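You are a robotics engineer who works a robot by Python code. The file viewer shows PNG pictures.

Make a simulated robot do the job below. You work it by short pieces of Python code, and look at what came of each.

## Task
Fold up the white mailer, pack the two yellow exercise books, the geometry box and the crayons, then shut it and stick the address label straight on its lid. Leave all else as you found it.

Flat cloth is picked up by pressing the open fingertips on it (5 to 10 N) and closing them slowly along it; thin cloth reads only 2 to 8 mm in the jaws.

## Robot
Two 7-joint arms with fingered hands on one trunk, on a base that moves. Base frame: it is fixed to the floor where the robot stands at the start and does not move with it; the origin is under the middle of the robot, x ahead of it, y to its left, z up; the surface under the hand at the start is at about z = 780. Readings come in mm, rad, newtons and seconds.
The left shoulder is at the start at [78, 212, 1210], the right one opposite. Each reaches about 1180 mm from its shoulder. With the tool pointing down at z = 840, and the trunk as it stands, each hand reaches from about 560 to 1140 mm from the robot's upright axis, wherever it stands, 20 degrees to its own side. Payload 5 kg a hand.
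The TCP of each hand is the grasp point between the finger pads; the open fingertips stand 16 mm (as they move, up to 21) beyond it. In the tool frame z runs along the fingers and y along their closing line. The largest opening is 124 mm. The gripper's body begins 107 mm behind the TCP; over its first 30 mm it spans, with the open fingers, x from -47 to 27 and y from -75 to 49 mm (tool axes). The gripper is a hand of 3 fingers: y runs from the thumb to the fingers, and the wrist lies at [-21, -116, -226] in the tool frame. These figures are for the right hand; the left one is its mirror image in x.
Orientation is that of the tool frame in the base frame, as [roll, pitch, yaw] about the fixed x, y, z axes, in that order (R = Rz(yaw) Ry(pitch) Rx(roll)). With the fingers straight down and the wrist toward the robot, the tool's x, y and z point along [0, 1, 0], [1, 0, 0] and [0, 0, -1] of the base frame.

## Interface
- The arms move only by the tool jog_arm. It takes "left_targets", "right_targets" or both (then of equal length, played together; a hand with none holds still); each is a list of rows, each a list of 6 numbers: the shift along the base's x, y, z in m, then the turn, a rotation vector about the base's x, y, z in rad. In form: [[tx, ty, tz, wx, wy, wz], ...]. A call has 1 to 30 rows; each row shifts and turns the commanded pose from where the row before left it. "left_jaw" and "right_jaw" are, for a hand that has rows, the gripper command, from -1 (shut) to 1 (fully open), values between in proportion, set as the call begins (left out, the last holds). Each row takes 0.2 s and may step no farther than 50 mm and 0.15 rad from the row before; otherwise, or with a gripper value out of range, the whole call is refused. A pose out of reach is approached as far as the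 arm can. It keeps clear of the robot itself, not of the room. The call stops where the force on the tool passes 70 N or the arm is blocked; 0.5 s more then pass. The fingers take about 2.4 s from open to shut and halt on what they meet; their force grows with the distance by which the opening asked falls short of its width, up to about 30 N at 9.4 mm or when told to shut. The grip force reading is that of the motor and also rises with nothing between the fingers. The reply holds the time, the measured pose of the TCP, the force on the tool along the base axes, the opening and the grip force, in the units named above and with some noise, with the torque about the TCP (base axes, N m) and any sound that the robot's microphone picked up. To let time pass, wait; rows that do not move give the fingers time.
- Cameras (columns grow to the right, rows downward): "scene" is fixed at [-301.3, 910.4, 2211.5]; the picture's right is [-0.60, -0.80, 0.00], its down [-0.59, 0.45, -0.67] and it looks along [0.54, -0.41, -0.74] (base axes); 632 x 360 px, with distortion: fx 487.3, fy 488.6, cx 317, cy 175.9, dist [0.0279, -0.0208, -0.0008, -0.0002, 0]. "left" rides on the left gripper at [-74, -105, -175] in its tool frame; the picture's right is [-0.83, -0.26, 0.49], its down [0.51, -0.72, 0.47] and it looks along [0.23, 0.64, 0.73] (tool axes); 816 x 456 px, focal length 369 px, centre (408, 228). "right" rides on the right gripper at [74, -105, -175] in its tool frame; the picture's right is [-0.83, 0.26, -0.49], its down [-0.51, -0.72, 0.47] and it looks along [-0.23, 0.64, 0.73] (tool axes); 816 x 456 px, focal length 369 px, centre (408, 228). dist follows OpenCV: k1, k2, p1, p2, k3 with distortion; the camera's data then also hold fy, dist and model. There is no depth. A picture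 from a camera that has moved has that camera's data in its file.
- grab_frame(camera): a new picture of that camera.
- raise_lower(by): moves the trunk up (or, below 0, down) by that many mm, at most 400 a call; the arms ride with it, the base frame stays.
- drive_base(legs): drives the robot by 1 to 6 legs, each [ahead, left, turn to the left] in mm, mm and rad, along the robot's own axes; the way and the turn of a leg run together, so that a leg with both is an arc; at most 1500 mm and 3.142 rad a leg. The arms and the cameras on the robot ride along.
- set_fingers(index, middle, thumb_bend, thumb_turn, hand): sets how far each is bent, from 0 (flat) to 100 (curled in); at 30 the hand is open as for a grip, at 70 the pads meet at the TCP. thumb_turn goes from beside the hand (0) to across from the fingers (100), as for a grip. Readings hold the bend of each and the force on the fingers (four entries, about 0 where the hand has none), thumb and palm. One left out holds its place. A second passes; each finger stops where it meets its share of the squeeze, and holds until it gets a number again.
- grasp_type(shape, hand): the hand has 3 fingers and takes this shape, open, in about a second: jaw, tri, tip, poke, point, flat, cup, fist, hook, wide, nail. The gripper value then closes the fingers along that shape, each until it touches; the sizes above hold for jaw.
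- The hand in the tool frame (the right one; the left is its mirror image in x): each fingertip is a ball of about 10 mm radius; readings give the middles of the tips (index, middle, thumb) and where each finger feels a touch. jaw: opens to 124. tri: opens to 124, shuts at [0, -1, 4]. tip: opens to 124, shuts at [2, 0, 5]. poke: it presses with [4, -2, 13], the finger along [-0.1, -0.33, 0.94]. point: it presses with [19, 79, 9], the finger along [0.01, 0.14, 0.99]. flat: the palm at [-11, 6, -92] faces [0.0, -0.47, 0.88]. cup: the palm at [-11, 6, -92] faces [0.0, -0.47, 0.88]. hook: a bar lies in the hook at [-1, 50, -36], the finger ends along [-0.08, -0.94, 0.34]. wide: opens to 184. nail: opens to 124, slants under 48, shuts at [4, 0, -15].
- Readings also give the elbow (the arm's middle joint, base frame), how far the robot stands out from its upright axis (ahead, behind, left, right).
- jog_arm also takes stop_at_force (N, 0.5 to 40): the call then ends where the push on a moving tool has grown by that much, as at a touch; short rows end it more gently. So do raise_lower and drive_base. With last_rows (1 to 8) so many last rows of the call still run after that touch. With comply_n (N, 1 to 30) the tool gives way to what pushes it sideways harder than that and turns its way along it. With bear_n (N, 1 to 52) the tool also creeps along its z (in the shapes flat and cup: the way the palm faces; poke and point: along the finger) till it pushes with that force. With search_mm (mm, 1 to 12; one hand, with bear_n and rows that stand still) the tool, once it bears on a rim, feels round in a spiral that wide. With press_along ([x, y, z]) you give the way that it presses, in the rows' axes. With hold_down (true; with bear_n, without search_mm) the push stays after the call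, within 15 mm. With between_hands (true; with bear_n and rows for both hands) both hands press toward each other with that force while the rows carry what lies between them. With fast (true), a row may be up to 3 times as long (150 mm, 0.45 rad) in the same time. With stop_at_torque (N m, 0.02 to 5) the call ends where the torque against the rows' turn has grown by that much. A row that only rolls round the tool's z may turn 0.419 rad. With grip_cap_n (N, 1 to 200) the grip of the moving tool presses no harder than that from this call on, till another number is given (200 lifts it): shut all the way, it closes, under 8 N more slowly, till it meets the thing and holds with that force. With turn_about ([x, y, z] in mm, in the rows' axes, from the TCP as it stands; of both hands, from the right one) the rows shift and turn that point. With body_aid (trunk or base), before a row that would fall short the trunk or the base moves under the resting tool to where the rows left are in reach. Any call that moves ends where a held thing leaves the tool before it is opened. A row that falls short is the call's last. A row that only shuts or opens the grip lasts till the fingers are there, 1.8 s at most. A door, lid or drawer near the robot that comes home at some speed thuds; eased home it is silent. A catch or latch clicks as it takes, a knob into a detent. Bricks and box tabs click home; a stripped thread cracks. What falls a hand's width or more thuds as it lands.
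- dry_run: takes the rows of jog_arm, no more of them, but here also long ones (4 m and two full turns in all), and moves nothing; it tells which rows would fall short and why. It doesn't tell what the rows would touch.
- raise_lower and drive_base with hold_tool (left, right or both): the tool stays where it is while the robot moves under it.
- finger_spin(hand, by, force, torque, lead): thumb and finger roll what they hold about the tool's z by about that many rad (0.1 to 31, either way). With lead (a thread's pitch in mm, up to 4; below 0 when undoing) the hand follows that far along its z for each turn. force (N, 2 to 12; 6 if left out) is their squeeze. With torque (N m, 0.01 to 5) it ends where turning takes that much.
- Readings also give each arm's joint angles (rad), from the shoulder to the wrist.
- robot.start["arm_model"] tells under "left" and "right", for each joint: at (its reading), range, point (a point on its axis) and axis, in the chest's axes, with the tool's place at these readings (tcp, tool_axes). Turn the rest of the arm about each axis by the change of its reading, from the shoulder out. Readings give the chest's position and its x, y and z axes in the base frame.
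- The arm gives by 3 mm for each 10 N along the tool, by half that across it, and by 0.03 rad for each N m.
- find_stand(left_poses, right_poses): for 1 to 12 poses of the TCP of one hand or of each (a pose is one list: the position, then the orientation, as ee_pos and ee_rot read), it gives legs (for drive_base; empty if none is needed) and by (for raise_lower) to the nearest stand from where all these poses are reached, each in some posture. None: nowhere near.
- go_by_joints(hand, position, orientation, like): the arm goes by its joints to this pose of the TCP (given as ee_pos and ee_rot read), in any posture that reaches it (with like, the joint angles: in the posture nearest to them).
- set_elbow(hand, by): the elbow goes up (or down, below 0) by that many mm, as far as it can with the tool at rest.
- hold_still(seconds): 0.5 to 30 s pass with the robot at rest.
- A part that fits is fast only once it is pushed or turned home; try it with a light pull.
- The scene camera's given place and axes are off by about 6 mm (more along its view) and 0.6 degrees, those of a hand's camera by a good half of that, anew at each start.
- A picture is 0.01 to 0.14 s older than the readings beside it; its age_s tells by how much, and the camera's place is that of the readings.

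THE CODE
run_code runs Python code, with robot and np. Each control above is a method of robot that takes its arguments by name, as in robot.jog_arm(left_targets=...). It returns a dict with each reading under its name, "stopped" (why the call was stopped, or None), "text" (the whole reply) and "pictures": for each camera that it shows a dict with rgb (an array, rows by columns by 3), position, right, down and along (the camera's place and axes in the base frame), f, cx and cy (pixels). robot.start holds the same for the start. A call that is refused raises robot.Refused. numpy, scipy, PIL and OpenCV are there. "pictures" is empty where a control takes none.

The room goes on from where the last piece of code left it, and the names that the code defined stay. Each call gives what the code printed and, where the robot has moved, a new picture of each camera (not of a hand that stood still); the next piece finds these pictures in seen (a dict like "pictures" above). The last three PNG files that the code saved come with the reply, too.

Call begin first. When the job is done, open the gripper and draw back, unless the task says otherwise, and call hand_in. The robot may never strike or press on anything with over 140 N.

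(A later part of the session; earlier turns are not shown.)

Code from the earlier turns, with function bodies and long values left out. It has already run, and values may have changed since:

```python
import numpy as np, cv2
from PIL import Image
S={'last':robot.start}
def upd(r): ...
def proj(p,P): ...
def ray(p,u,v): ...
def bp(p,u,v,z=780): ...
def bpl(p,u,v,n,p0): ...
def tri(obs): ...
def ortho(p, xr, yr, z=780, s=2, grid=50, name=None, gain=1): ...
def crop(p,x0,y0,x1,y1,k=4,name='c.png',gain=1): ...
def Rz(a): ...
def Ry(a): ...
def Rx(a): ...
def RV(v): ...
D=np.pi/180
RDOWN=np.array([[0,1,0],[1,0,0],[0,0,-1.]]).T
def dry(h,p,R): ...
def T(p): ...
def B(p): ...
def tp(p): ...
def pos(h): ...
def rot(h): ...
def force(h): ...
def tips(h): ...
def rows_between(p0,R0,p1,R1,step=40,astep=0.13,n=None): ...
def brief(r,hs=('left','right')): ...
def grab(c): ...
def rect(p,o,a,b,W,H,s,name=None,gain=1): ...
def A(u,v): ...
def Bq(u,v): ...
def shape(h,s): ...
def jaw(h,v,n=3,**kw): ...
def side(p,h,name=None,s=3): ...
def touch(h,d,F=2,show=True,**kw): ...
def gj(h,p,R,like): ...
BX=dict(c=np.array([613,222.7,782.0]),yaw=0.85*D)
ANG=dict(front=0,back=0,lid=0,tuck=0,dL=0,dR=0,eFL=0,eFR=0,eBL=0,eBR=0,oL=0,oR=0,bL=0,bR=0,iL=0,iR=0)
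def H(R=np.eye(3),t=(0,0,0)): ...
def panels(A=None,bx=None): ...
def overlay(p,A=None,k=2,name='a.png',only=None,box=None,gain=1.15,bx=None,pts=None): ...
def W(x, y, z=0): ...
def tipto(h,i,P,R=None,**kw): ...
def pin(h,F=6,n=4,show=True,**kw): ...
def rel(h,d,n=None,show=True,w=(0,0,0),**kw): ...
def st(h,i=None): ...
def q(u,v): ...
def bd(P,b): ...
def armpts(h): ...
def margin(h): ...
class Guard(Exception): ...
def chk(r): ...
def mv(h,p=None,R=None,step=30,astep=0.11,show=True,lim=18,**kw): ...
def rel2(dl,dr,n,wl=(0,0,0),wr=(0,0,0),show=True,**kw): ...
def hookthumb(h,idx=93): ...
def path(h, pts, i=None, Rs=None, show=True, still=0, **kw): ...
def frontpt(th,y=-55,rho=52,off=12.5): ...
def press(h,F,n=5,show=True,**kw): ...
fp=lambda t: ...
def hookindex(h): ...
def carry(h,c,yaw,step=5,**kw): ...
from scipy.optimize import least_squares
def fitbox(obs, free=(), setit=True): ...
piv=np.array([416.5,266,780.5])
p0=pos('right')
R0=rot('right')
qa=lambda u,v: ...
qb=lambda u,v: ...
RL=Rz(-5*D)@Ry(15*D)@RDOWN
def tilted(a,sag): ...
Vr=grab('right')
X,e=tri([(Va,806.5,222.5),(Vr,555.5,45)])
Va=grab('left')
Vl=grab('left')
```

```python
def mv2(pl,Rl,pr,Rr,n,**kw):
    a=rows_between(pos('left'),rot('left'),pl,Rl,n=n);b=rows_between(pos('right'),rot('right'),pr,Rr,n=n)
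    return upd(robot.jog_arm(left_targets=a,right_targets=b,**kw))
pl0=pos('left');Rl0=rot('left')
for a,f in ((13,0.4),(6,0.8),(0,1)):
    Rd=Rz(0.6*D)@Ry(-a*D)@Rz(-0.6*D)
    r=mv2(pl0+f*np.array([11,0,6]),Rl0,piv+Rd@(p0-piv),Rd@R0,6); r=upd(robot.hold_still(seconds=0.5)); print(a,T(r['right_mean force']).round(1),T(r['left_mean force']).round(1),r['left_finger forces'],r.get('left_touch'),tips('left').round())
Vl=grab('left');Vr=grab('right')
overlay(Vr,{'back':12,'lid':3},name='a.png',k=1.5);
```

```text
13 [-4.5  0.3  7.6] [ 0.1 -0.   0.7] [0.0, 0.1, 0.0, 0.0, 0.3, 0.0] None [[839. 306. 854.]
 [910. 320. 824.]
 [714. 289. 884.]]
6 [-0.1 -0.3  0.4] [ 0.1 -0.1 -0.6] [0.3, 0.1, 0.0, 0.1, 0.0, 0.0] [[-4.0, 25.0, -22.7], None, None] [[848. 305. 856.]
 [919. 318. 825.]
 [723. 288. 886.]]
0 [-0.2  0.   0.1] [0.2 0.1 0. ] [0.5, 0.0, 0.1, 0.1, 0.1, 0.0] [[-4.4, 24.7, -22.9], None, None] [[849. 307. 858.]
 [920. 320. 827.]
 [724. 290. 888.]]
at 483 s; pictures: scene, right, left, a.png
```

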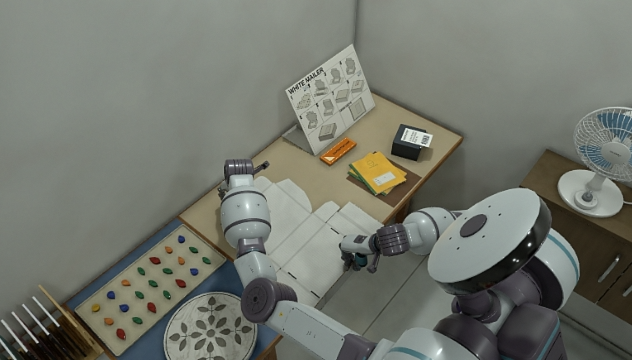

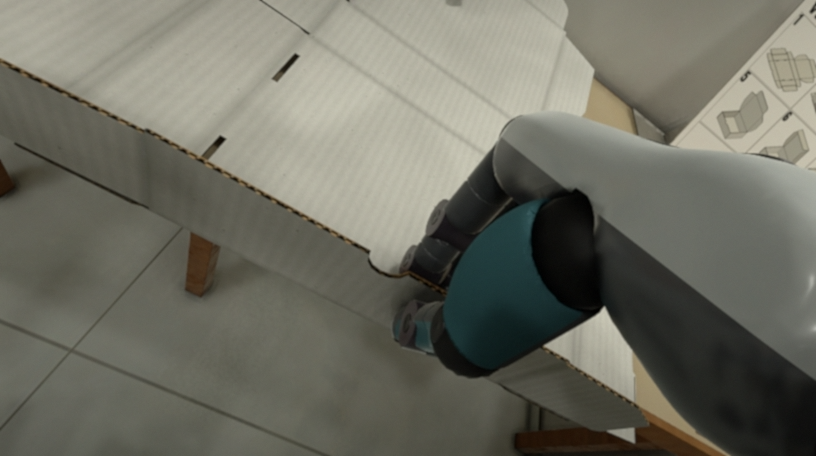

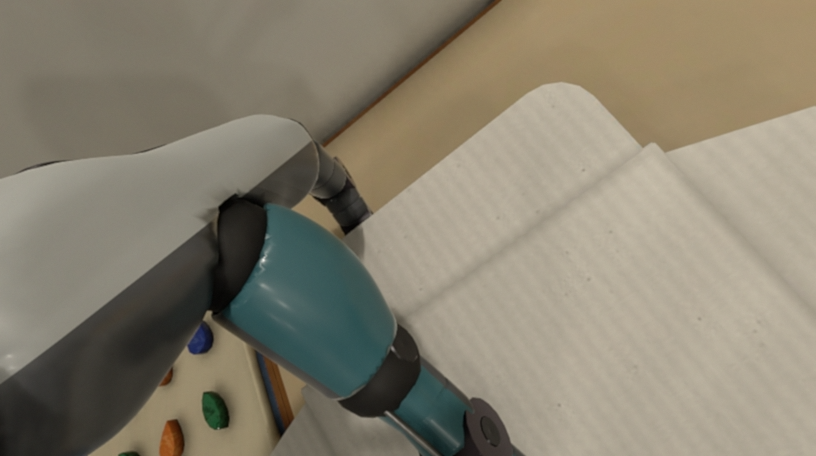

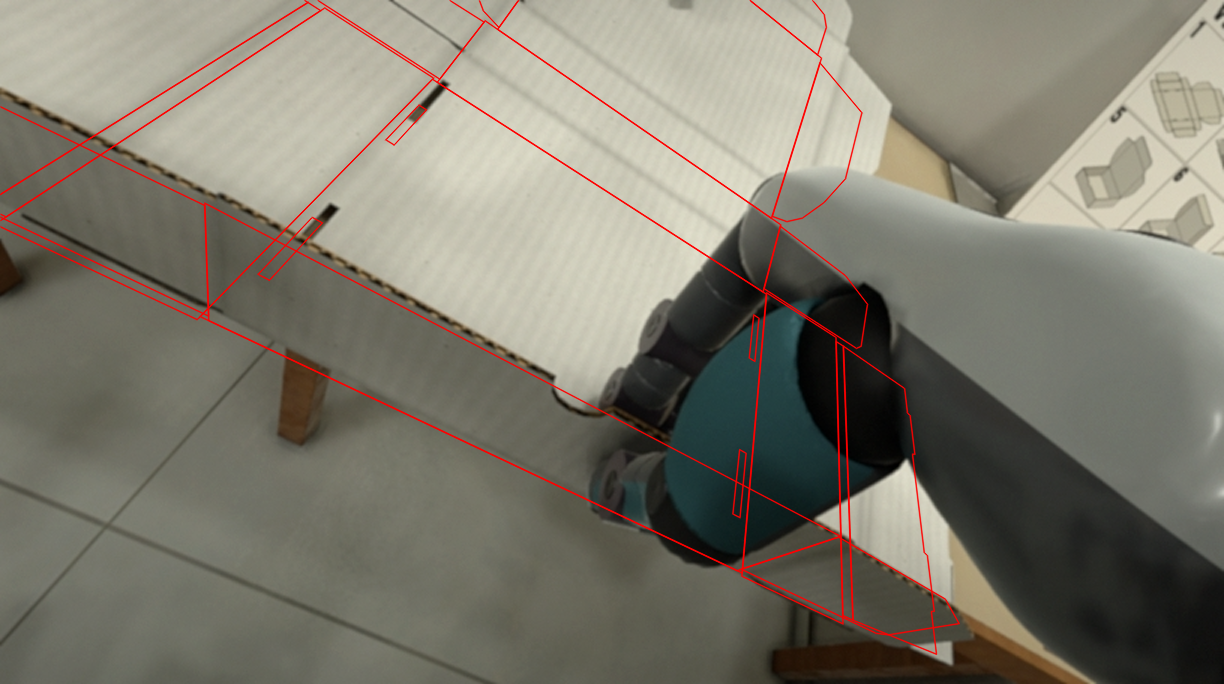

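```python
r=jaw('right',-0.3,n=3); r=rel('right',[0,0,75],n=5,show=False)
r=jaw('right',1,n=2)
RR=Rz(60*D)@Ry(-1*D)@RDOWN
r=mv('right',W(5,-30,110),RR)
r=mv('right',W(5,-30,45),RR,step=15)
r=mv('right',W(5,-30,20),RR,step=6)
r=press('right',20); st('left')
Vl=grab('left');Vr=grab('right')
overlay(Vr,{'back':12,'lid':3},name='a.png',k=2);
```

```text
t=492.5 stopped=None
 right: p=[477.2 241.1 891.6] rv=[ 0.4 -0.8 60. ] F=[-0.5  0.  -0.5] w=118.0 gf=0.1 ff=[0.0, 0.0, 0.0, 0.1, 0.1, 0.0] elb=[ 177. -202.  978.]
  ! left_touch: [[-3.9, 23.9, -23.0], -, -]
   margin 114 cabinet
t=494.0 stopped=None
 right: p=[477.9 237.  827.7] rv=[ 0.5 -1.1 59.9] F=[ 0.1 -0.8 -0.2] w=118.0 gf=0.1 ff=[0.1, 0.0, 0.1, 0.0, 0.0, 0.0] elb=[ 152. -203.  956.]
  ! left_touch: [[-4.1, 24.0, -23.8], -, -]
   margin 98 cabinet
t=495.4 stopped=None
 right: p=[480.  240.2 803.2] rv=[ 0.5 -0.8 60.3] F=[-0.1  0.1  1.7] w=118.0 gf=0.0 ff=[0.0, 1.6, 0.0, 0.0, 0.0, 0.1] elb=[ 147. -198.  948.]
  ! left_touch: [[-3.6, 23.8, -22.1], -, -]
  ! right_touch: [-, [-20.7, 74.4, 16.3], -]
   margin 100 cabinet
t=496.9 stopped=None
 right: p=[480.3 242.2 796.1] rv=[ 0.5 -1.9 60.3] F=[-1.3 -2.  18.5] w=121.3 gf=0.1 ff=[0.0, 12.0, 0.0, 0.0, 6.7, 0.1] elb=[ 139. -196.  945.]
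  ! left_touch: [[-4.0, 24.6, -22.3], -, -]
  ! right_touch: [-, [-11.1, 73.9, 14.9], [0.2, -72.5, 10.7]]
left tip=[847.  308.1 858.8] F=[ 0.4 -0.3 -0.3] ff=[0.6, 0.1, 0.0, 0.0, 0.0, 0.0] touch=[[-4.0, 24.6, -22.3], None, None]
at 497 s; pictures: scene, right, a.png
```

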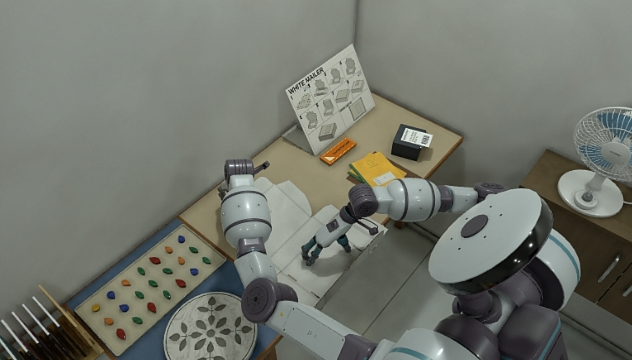

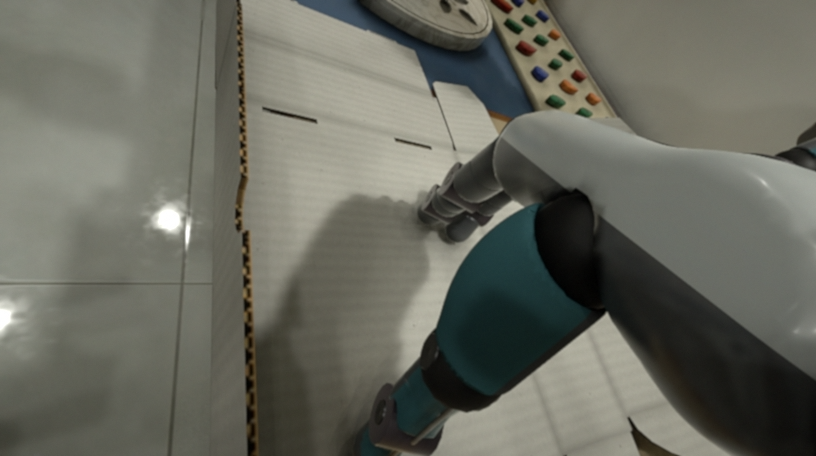

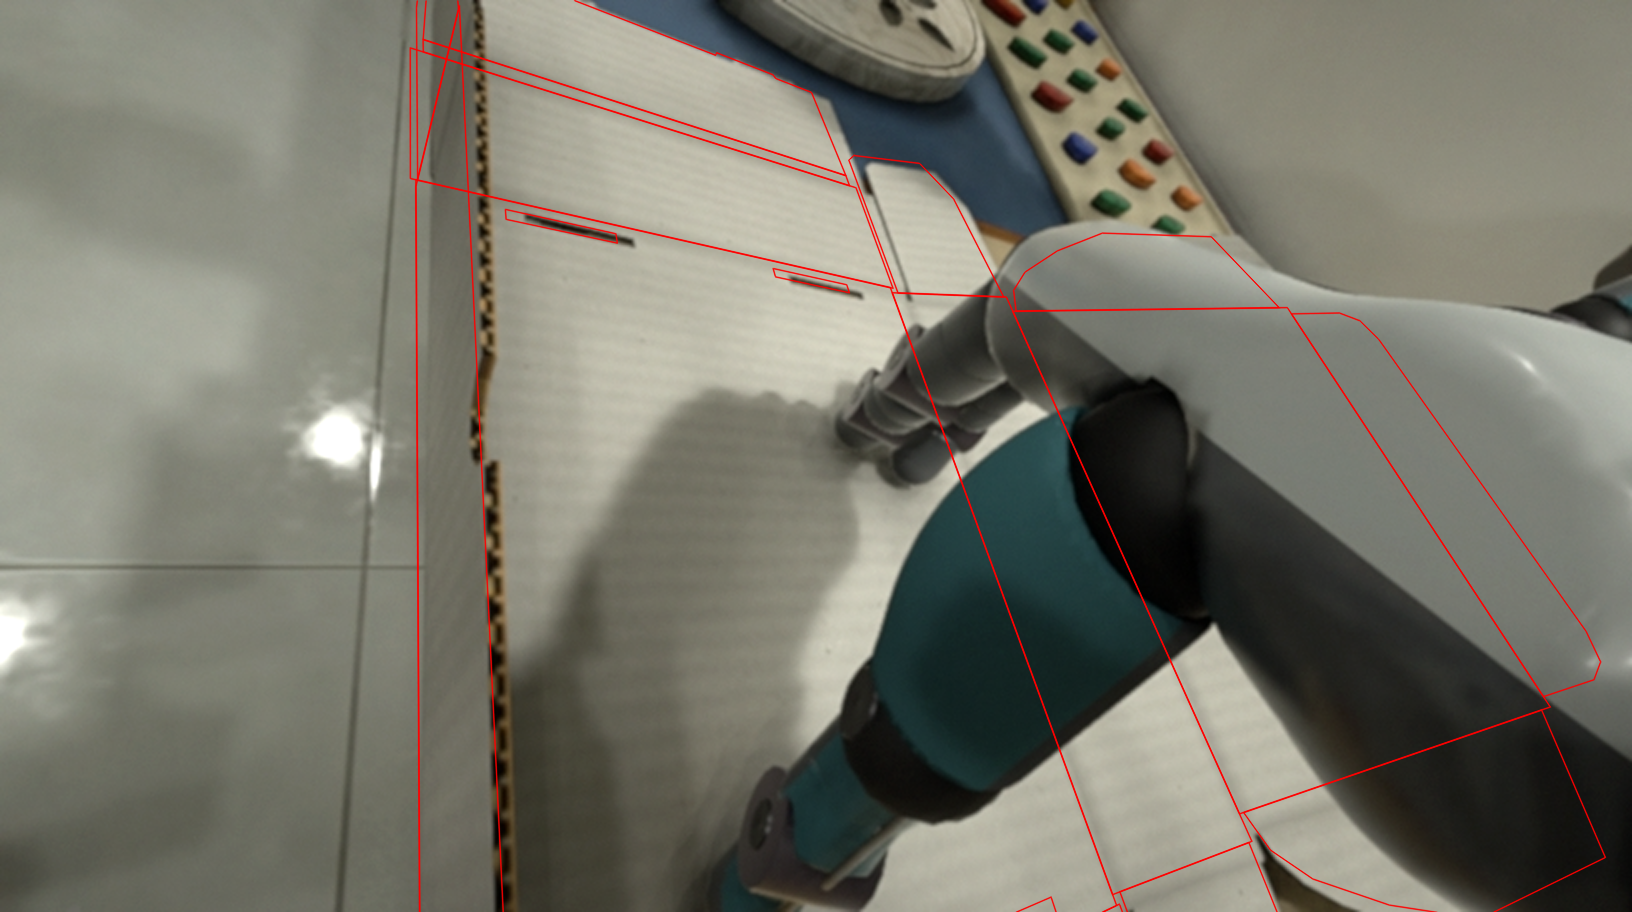

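```python
r=upd(robot.hold_still(seconds=0.5)); brief(r)
fitbox([(Vr,580,230,2,'floor',(-51,117.8,1)),(Vr,826,287,2,'floor',(51,117.8,1)),(Vr,1126,903,2,'floor',(97,-122,1))])
def Winv(P): return Rz(BX['yaw']).T@(np.array(P)-BX['c'])
t0=Winv(tips('left')[0]); print(t0, np.hypot(t0[0]-95.5,t0[2]), np.arctan2(t0[2],t0[0]-95.5)/D)
def lidpt(ph,rho=289,y=35): return W(95.5+rho*np.cos(ph*D),y,rho*np.sin(ph*D))
def lidR(ph): return Rz(-5*D)@Ry(np.interp(ph,[15,40,90,140],[15,10,-15,-25])*D)@RDOWN
off=np.array(S['last']['left_fingertips'][0]); rows=[];pp,RR_=pos('left'),rot('left')
for ph in range(25,141,10):
    R1=lidR(ph);p1=lidpt(ph)-R1@off; rows+=rows_between(pp,RR_,p1,R1,n=1);pp,RR_=p1,R1
print(robot.dry_run(left_targets=rows)['text'])
```

```text
t=497.4 stopped=None
 left: p=[816.  314.5 851.9] rv=[ 0.4 14.5 -5. ] F=[ 0.1 -0.1 -1.2] w=115.7 gf=0.1 ff=[0.8, 0.1, 0.0, 0.1, 0.0, 0.0] elb=[ 399.  584. 1052.]
 right: p=[479.8 241.4 796.4] rv=[ 0.6 -2.2 60.2] F=[-2.3 -4.3 19.4] w=123.4 gf=0.0 ff=[0.0, 13.9, 0.0, 0.1, 5.7, 0.0] elb=[ 142. -199.  946.]
  ! left_touch: [[-3.6, 23.6, -22.1], -, -]
  ! right_touch: [-, [-10.5, 74.5, 15.9], [-0.1, -72.7, 10.7]]
fit [476.  267.8   2.1] res 0.8
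[372.07669592  26.35136141  77.09202442] 287.1199208647823 15.575095058947639
left hand would fall short: row 11, 12 (row 11: joint 4, 6 at its end (1 is at the shoulder); short by 14.0 mm and 0.017 rad; the last pose is in reach with the trunk moved by 100.0 mm; with body_aid the robot looks for a place from which the rows are in reach)
left fingertips at the last pose, as now bent (base frame): [[294.0, 372.0, 986.0], [364.0, 402.0, 1005.0], [184.0, 329.0, 932.0]]
at 497 s; pictures: scene
```

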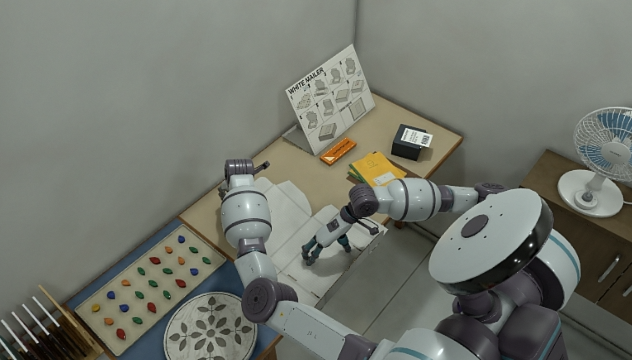

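```python
def lidarc(a,b,st_=3,rho=289):
    phs=np.linspace(a,b,int(abs(b-a)/st_)+1)[1:]
    r=path('left',[lidpt(p,rho,28) for p in phs],Rs=[lidR(p) for p in phs],still=3,show=False)
    print(b,(tips('left')[0]-lidpt(b,rho,28)).round(1),'F',T(r['left_mean force']).round(1),r['left_finger forces'],r.get('left_touch'),'pin',T(r['right_mean force']).round(1),r['stopped']); return r
for a,b in ((15.5,30),(30,45),(45,60)):
    r=lidarc(a,b)
    if r['stopped'] or r['left_finger forces'][0]>5 or r['left_finger forces'][0]<0.2: break
sc=grab('scene'); crop(sc,160,100,400,330,4,'a.png')
```

```text
30 [ 2.   0.3 -0.7] F [ 0.3 -0.  -0.8] [0.9, 0.1, 0.1, 0.1, 0.1, 0.0] [[-4.6, 23.0, -19.9], None, None] pin [-3.  -5.  20.2] None
45 [-1.1  1.  -1.1] F [ 0.8  0.1 -0.5] [1.1, 0.1, 0.1, 0.0, 0.0, 0.0] [[-3.3, 21.7, -18.2], None, None] pin [-2.2 -4.8 20.1] None
60 [ 1.3 -1.9  0.2] F [ 0.7  0.2 -0.7] [0.9, 0.1, 0.0, 0.1, 0.0, 0.1] [[-4.1, 22.7, -17.6], None, None] pin [-1.9 -2.5 20.2] None
at 505 s; pictures: scene, right, left, a.png
```

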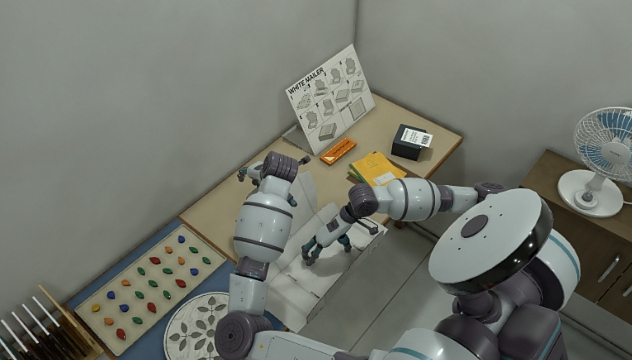

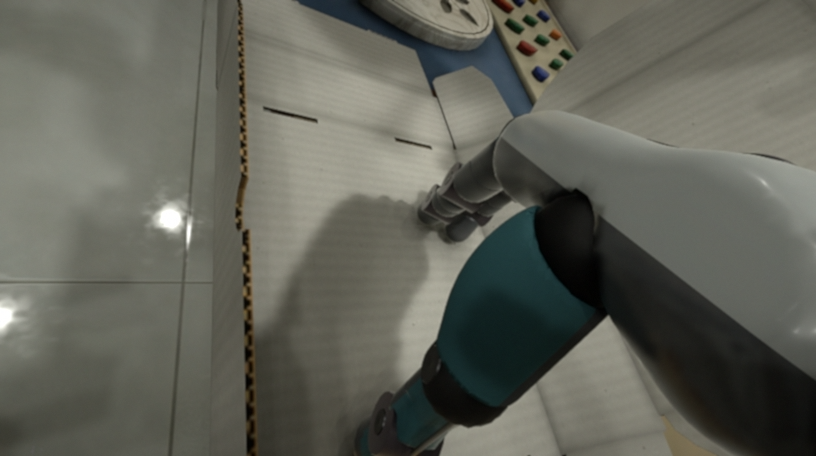

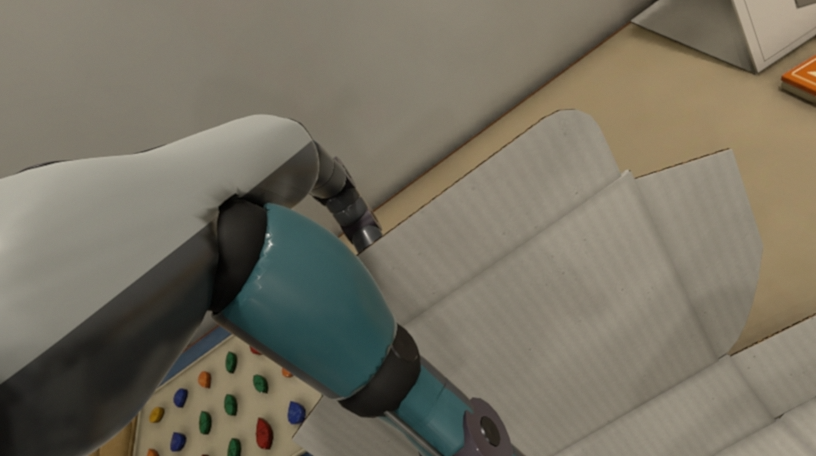

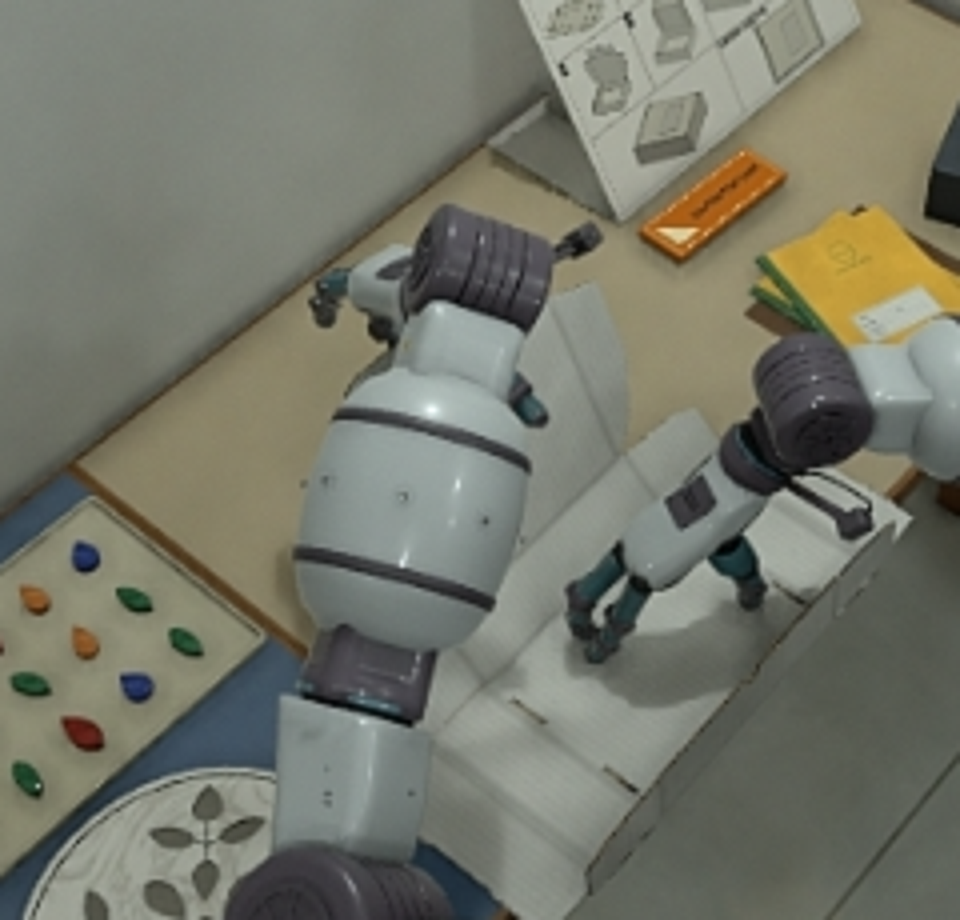

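```python
Vl=grab('left');Vr=grab('right')
ANG.update(back=30,lid=30)
def fitang(obs,free):
    def res(x):
        P=panels(dict(zip(free,x)));o=[]
        for p,u,v,k,n,l in obs:
            l=list(l)+[0]*(3-len(l)); o+=list(proj(p,(P['_'+n]@np.array(l+[1.]))[:3])-[(u+.5)/k-.5,(v+.5)/k-.5])
        return np.array(o)
    s=least_squares(res,[ANG[f] for f in free]); ANG.update(dict(zip(free,s.x))); print(dict(zip(free,s.x.round(1))),'res',s.fun.round(1))
fitang([(Vr,470,67,1,'eBL',(46,91)),(Vr,434,80,1,'eBL',(7,91)),(Vl,627,171,1,'lid',(187.5,-112.5)),(Vl,727,355,1,'lid',(0,-112.5)),(Vl,731,150,1,'dR',(163,-54))],['back','lid'])
overlay(Vl,name='a.png',k=1.5);overlay(Vr,name='b.png',k=1.5);
```

```text
{'back': np.float64(48.8), 'lid': np.float64(17.2)} res [ -0.9  -4.7  -1.5  -2.2   3.9  -6.4  -9.    0.1   1.  -11.4]
at 508 s; pictures: a.png, b.png
```

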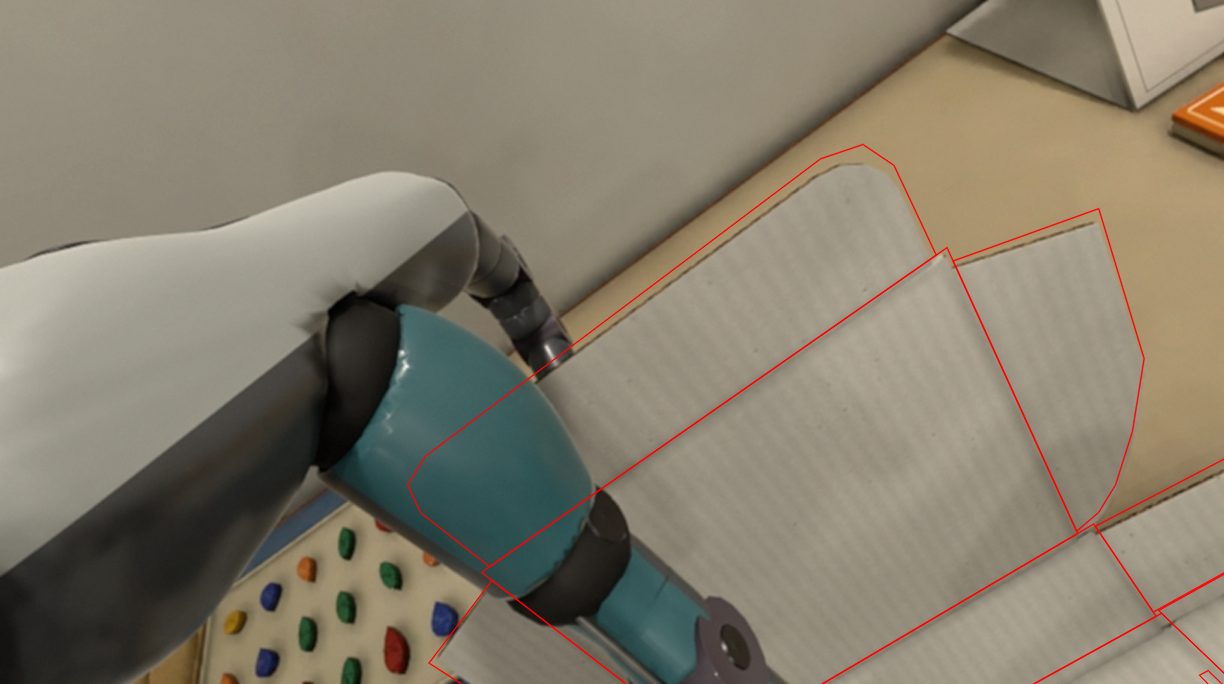

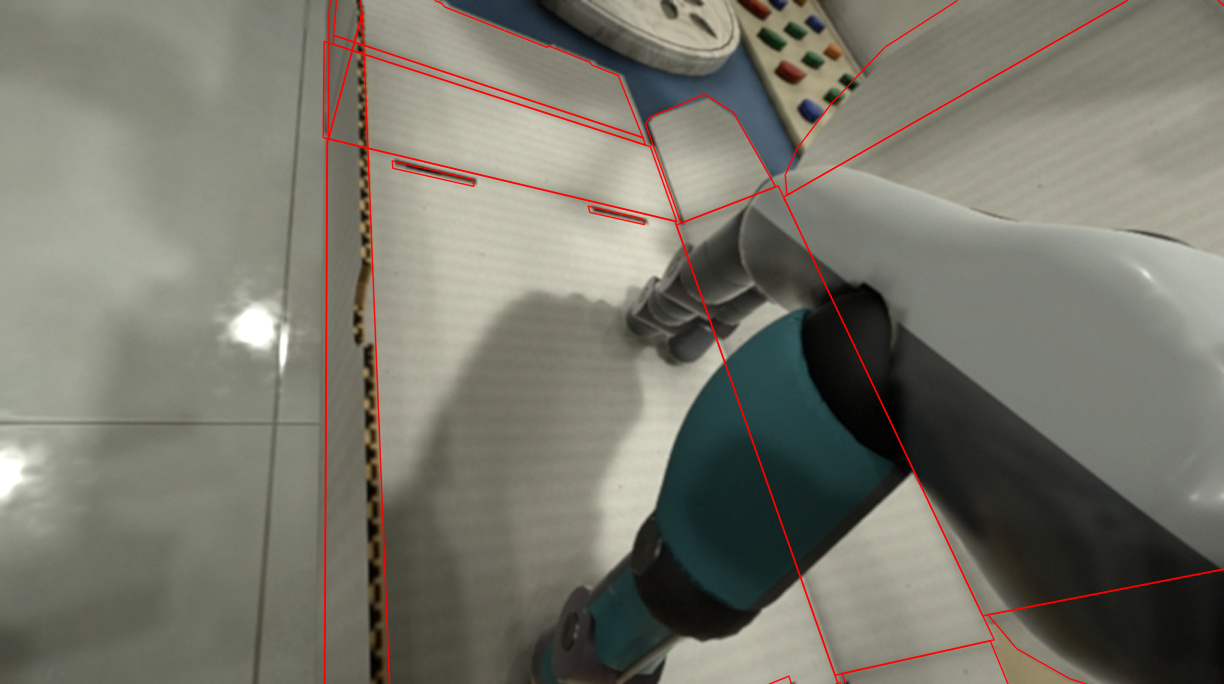

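```python
for a,b in ((60,78),(78,95)):
    r=lidarc(a,b,rho=283)
    if r['stopped'] or r['left_finger forces'][0]>5 or r['left_finger forces'][0]<0.2: break
ANG.update(back=84,lid=17)
Vl=grab('left');Vr=grab('right'); brief(r); print(r['left_joint angles'])
overlay(Vr,name='b.png',k=1.5);
```

```text
78 [1.6 1.4 0.3] F [ 0.5  0.4 -0.3] [0.9, 0.1, 0.0, 0.1, 0.0, 0.1] [[-4.8, 20.9, -15.9], None, None] pin [-1.6 -3.  19.9] None
95 [-1.8 -1.1 -1.7] F [0.2 0.5 0.2] [0.8, 0.0, 0.0, 0.1, 0.1, 0.0] [[-5.0, 21.3, -14.3], None, None] pin [-1.6 -3.1 20.3] None
t=513.5 stopped=None
 left: p=[ 521.   303.4 1040.9] rv=[ -0.6 -16.2  -5.1] F=[0.3 0.8 1. ] w=115.9 gf=0.6 ff=[0.8, 0.0, 0.0, 0.1, 0.1, 0.0] elb=[ 355.  735. 1020.]
 right: p=[479.3 241.6 796.2] rv=[ 0.5 -1.8 60.4] F=[-1.3 -3.1 20. ] w=113.9 gf=0.1 ff=[0.1, 12.2, 0.0, 0.0, 7.6, 0.0] elb=[ 143. -198.  942.]
  ! left_touch: [[-5.0, 21.3, -14.3], -, -]
  ! right_touch: [-, [-11.2, 75.4, 16.1], [3.9, -78.3, 11.1]]
[1.613, 0.414, -1.059, 2.238, 0.403, -1.866, 1.166]
at 515 s; pictures: scene, left, b.png
```

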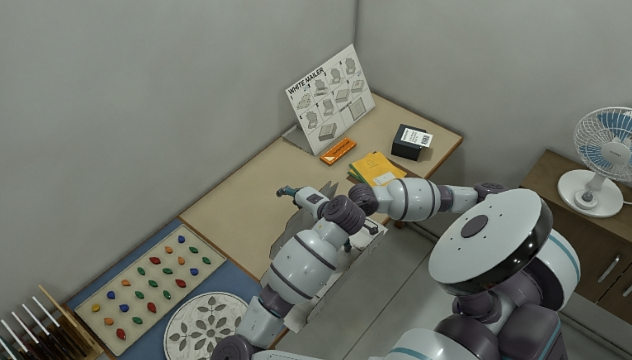

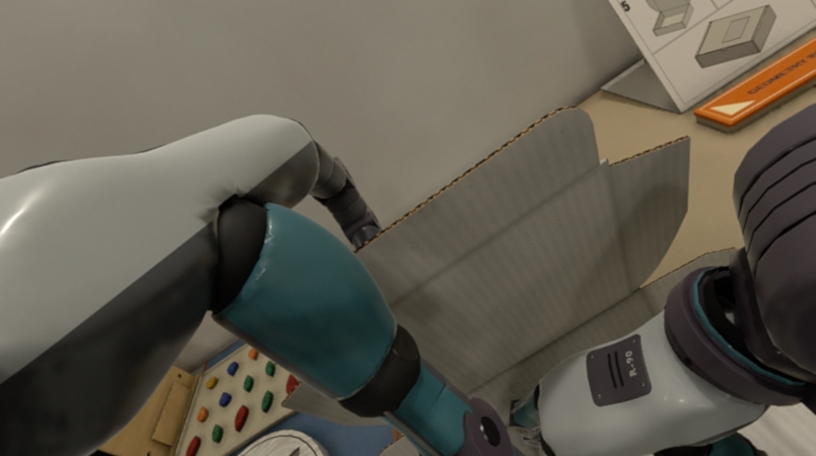

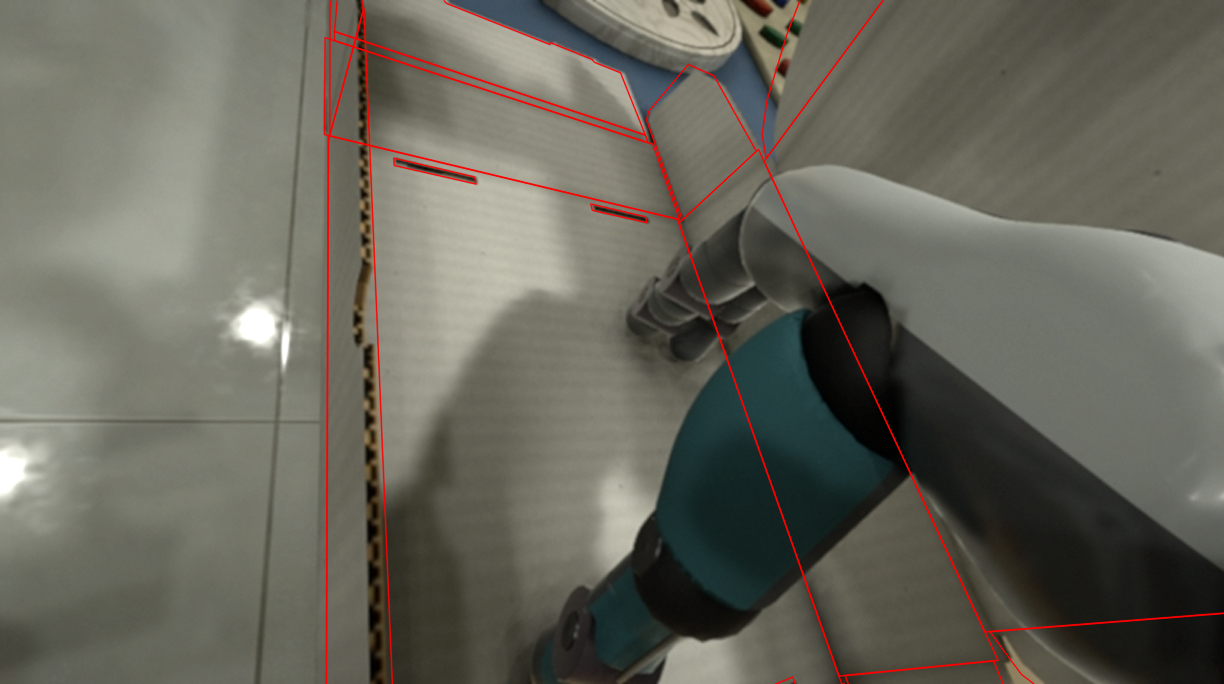

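```python
r=lidarc(95,62,st_=4,rho=283)
r=rel('right',[0,0,12],n=6,show=False); r=rel('right',[0,0,80],n=5,show=False)
r=mv('right',W(10,-175,120),Rz(70*D)@Ry(-15*D)@RDOWN)
r=upd(robot.raise_lower(by=90,hold_tool='both')); brief(r); print(margin('right'),r['chest position'])
shape('right','poke'); S['iright']=0
RR=Rz(72*D)@Ry(-32*D)@RDOWN
r=tipto('right',0,W(15,-172,70),RR)
Vl=grab('left'); ANG.update(back=58,lid=3); overlay(Vl,name='a.png',k=1.5);
```

```text
62 [0.8 0.2 0.9] F [ 0.6 -0.2 -0.5] [0.1, 0.0, 0.0, 0.0, 0.1, 0.0] None pin [-1.  -2.4 20.1] None
t=527.7 stopped=None
 right: p=[491.1  94.  902.3] rv=[  9.2 -13.2  69.8] F=[0.3 0.  1.1] w=118.2 gf=0.1 ff=[0.1, 0.0, 0.1, 0.0, 0.0, 0.0] elb=[  65. -277. 1026.]
   margin 68 fan
t=529.8 stopped=None
 left: p=[ 676.7  311.8 1016.4] rv=[-0.1 -0.9 -4.9] F=[ 0.6  0.3 -0.7] w=115.5 gf=0.0 ff=[0.0, 0.0, 0.1, 0.1, 0.0, 0.0] elb=[ 334.  707. 1115.]
 right: p=[490.9  94.3 900.6] rv=[  9.5 -12.9  69.8] F=[-0.3  1.2 -1.1] w=118.2 gf=0.1 ff=[0.1, 0.1, 0.0, 0.0, 0.0, 0.1] elb=[  52. -258. 1086.]
(np.float64(86.61308184578132), 'fan') [-176.3, 328.4, 1313.8]
poke [[2.3, 9.3, 6.0], [-12.0, -4.7, -57.0], [50.8, 44.9, -36.6]] [67.0, 93.0, 0.0, 9.0] 0.0
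t=534.3 stopped=None
 right: p=[497.9  83.1 852.5] rv=[ 20.1 -27.9  69.8] F=[ 0.1 -0.6  0.3] w=0.0 gf=0.0 ff=[0.0, 0.0, 0.0, 0.1, 0.0, 0.0] elb=[  18. -225. 1023.]
   margin 109 cabinet
at 534 s; pictures: scene, right, left, a.png
```

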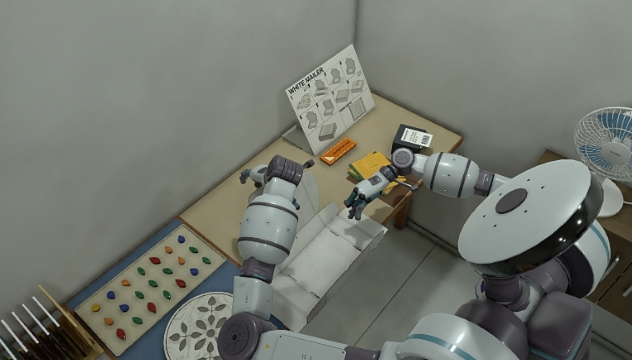

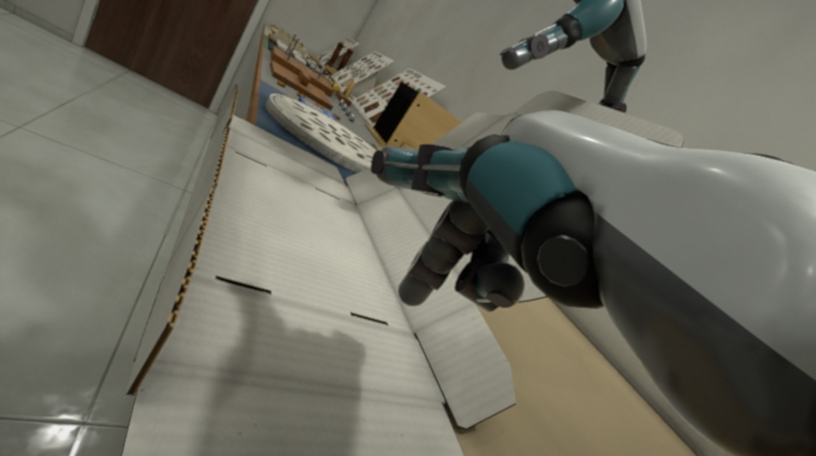

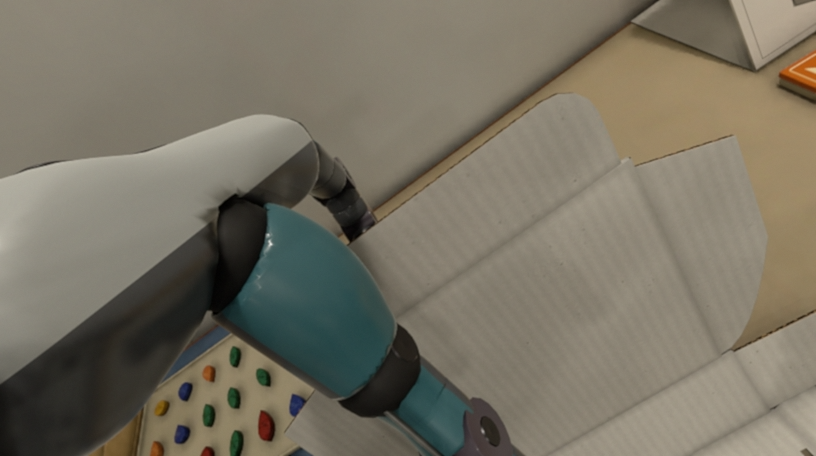

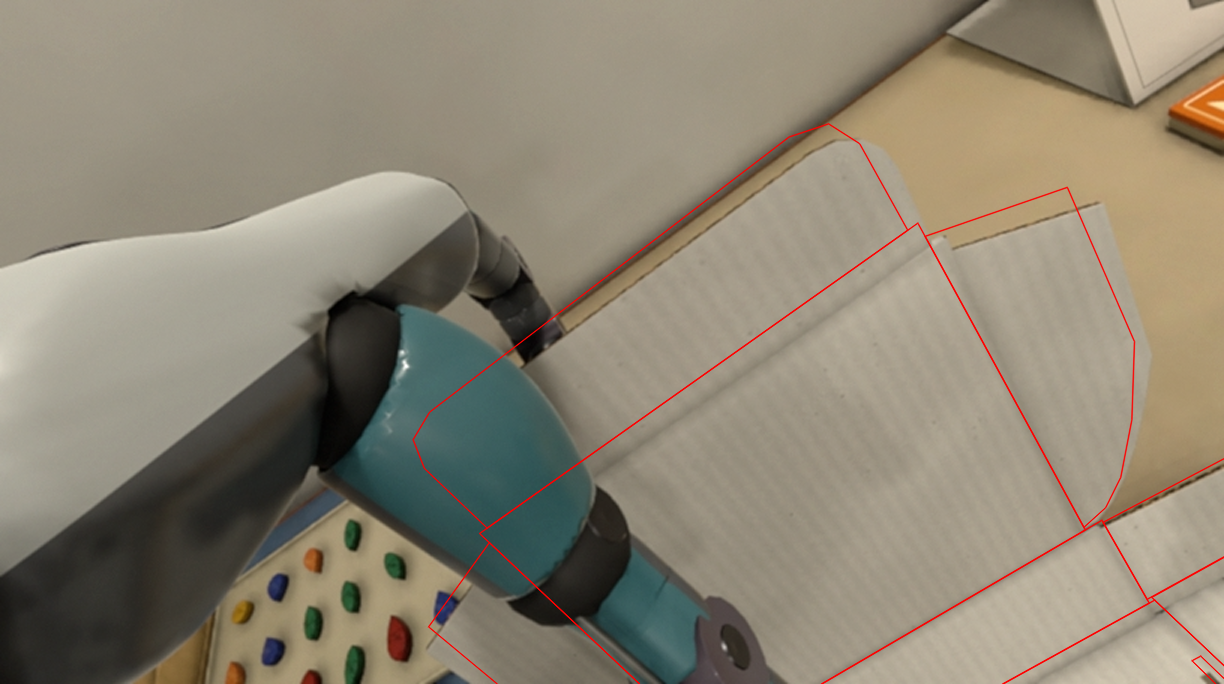

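```python
r=upd(robot.hold_still(seconds=1)); print(r['right_fingertips'],r['right_bend'])
r=tipto('right',0,W(15,-172,16),RR,step=12)
r=press('right',9); print(r['right_fingertips'])
def lidarc(a,b,st_=3,rho=283,y=10):
    phs=np.linspace(a,b,int(abs(b-a)/st_)+1)[1:]
    r=path('left',[lidpt(p,rho,y) for p in phs],Rs=[lidR(p) for p in phs],still=3,show=False)
    print(b,(tips('left')[0]-lidpt(b,rho,y)).round(1),'F',T(r['left_mean force']).round(1),r['left_finger forces'],r.get('left_touch'),'pin',T(r['right_mean force']).round(1),r['right_finger forces'],r['stopped'],[l for l in r['text'].split('\n') if 'short' in l]); return r
for a,b in ((62,95),(95,115)):
    r=lidarc(a,b)
ANG.update(back=104,lid=14)
Vr=grab('right'); overlay(Vr,name='a.png',k=1.5);
```

```text
[[2.3, 9.3, 6.0], [-12.0, -4.7, -57.0], [52.3, 45.2, -37.0]] [67.0, 93.0, 0.0, 9.0]
t=536.8 stopped=None
 right: p=[496.6  87.2 799.6] rv=[ 20.2 -27.7  70.4] F=[0.7 0.2 0.2] w=0.0 gf=0.1 ff=[0.0, 0.0, 0.0, 0.0, 0.0, 0.0] elb=[  23. -209.  998.]
   margin 93 table
t=538.3 stopped=None
 right: p=[494.8  85.7 788.8] rv=[ 20.2 -28.   70.4] F=[0.2 1.4 9.4] w=0.0 gf=0.1 ff=[9.1, 0.0, 0.0, 0.0, 0.0, 0.0] elb=[  22. -202.  995.]
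  ! right_touch: [[2.9, 5.9, 12.4], -, -]
[[3.4, 9.8, 5.8], [-12.0, -4.7, -57.0], [51.5, 45.6, -37.2]]
95 [0.2 0.8 0.4] F [ 0.5  0.2 -0.1] [0.5, 0.1, 0.0, 0.0, 0.1, 0.0] [[-5.4, 19.9, -14.4], None, None] pin [-0.8  4.7 13.9] [13.8, 0.0, 0.1, 0.0, 0.0, 0.0] None []
115 [-0.2 -1.5  1.5] F [ 0.4 -0.2  0. ] [0.4, 0.0, 0.0, 0.1, 0.0, 0.0] [[-4.6, 19.9, -12.5], None, None] pin [ 0.1  4.  13.8] [14.0, 0.0, 0.1, 0.1, 0.0, 0.0] None []
at 545 s; pictures: scene, right, left, a.png
```

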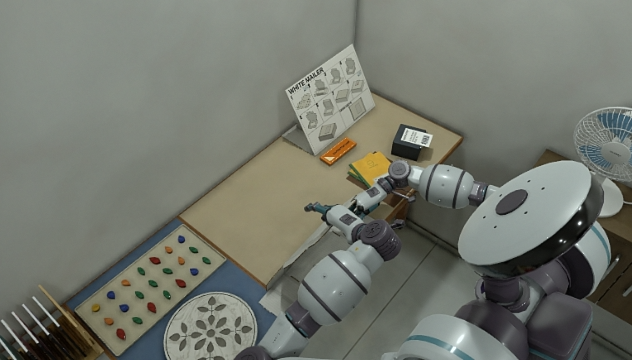

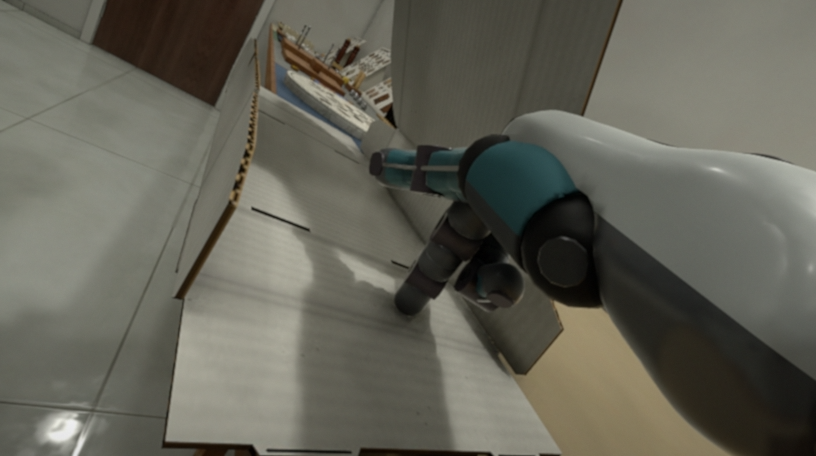

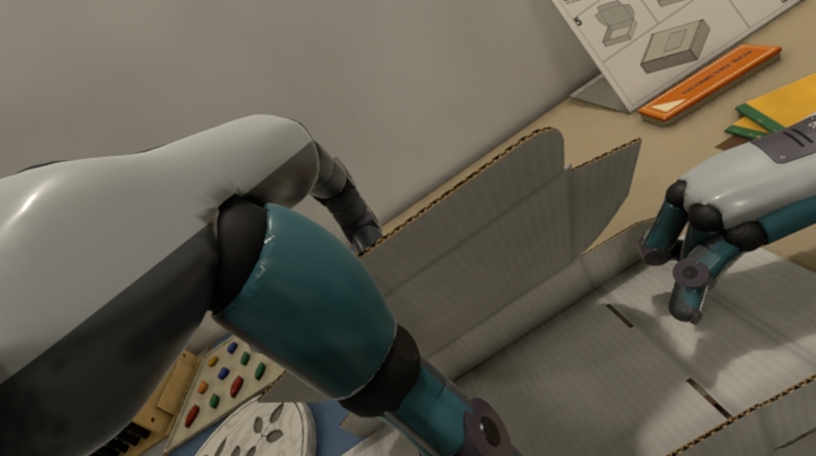

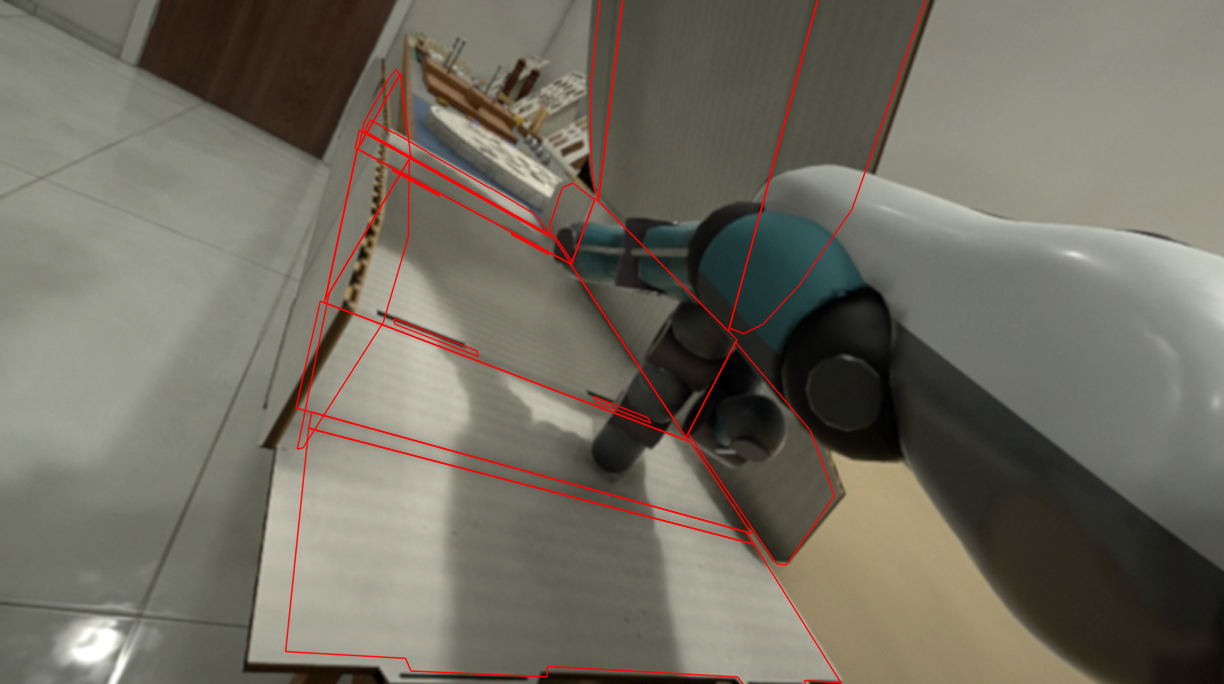

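```python
r=lidarc(115,133)
Va=grab('right')
r=lidarc(133,112,st_=3.5); r=lidarc(112,100); r=lidarc(100,90); r=lidarc(90,80)
Vr=grab('right');Vl=grab('left')
ANG.update(back=88,lid=6)
overlay(Va,{'back':122,'lid':14},name='a.png',k=1.5); overlay(Vr,name='b.png',k=1.5); overlay(Vl,name='c.png',k=1.5);
```

```text
133 [-0.4  0.5 -1.5] F [0.1 0.3 0.3] [0.5, 0.0, 0.1, 0.0, 0.0, 0.0] [[-9.1, 24.2, -4.0], None, None] pin [-0.2  4.2 14. ] [14.0, 0.0, 0.1, 0.1, 0.1, 0.0] None []
112 [-0.5 -2.3  1.1] F [ 0.2  0.1 -0.1] [0.4, 0.0, 0.1, 0.1, 0.0, 0.1] [[-4.6, 20.2, -13.7], None, None] pin [-0.3  3.7 13.9] [13.9, 0.1, 0.1, 0.1, 0.0, 0.0] None []
100 [-0.4 -0.5 -0.6] F [0.6 0.1 0. ] [0.2, 0.0, 0.1, 0.0, 0.0, 0.1] None pin [-0.2  3.7 14.1] [14.0, 0.0, 0.1, 0.1, 0.1, 0.0] None []
90 [-0.5  3.1  0.8] F [ 0.1 -0.   0.3] [0.1, 0.0, 0.0, 0.0, 0.0, 0.0] None pin [ 0.   4.  14.1] [14.2, 0.0, 0.1, 0.0, 0.0, 0.0] None []
80 [ 0.3 -1.8  0.3] F [ 0.4  0.1 -0.1] [0.0, 0.0, 0.0, 0.0, 0.0, 0.0] None pin [ 0.4  3.8 14. ] [14.1, 0.0, 0.0, 0.1, 0.0, 0.0] None []
at 555 s; pictures: scene, left, a.png, b.png, c.png
```

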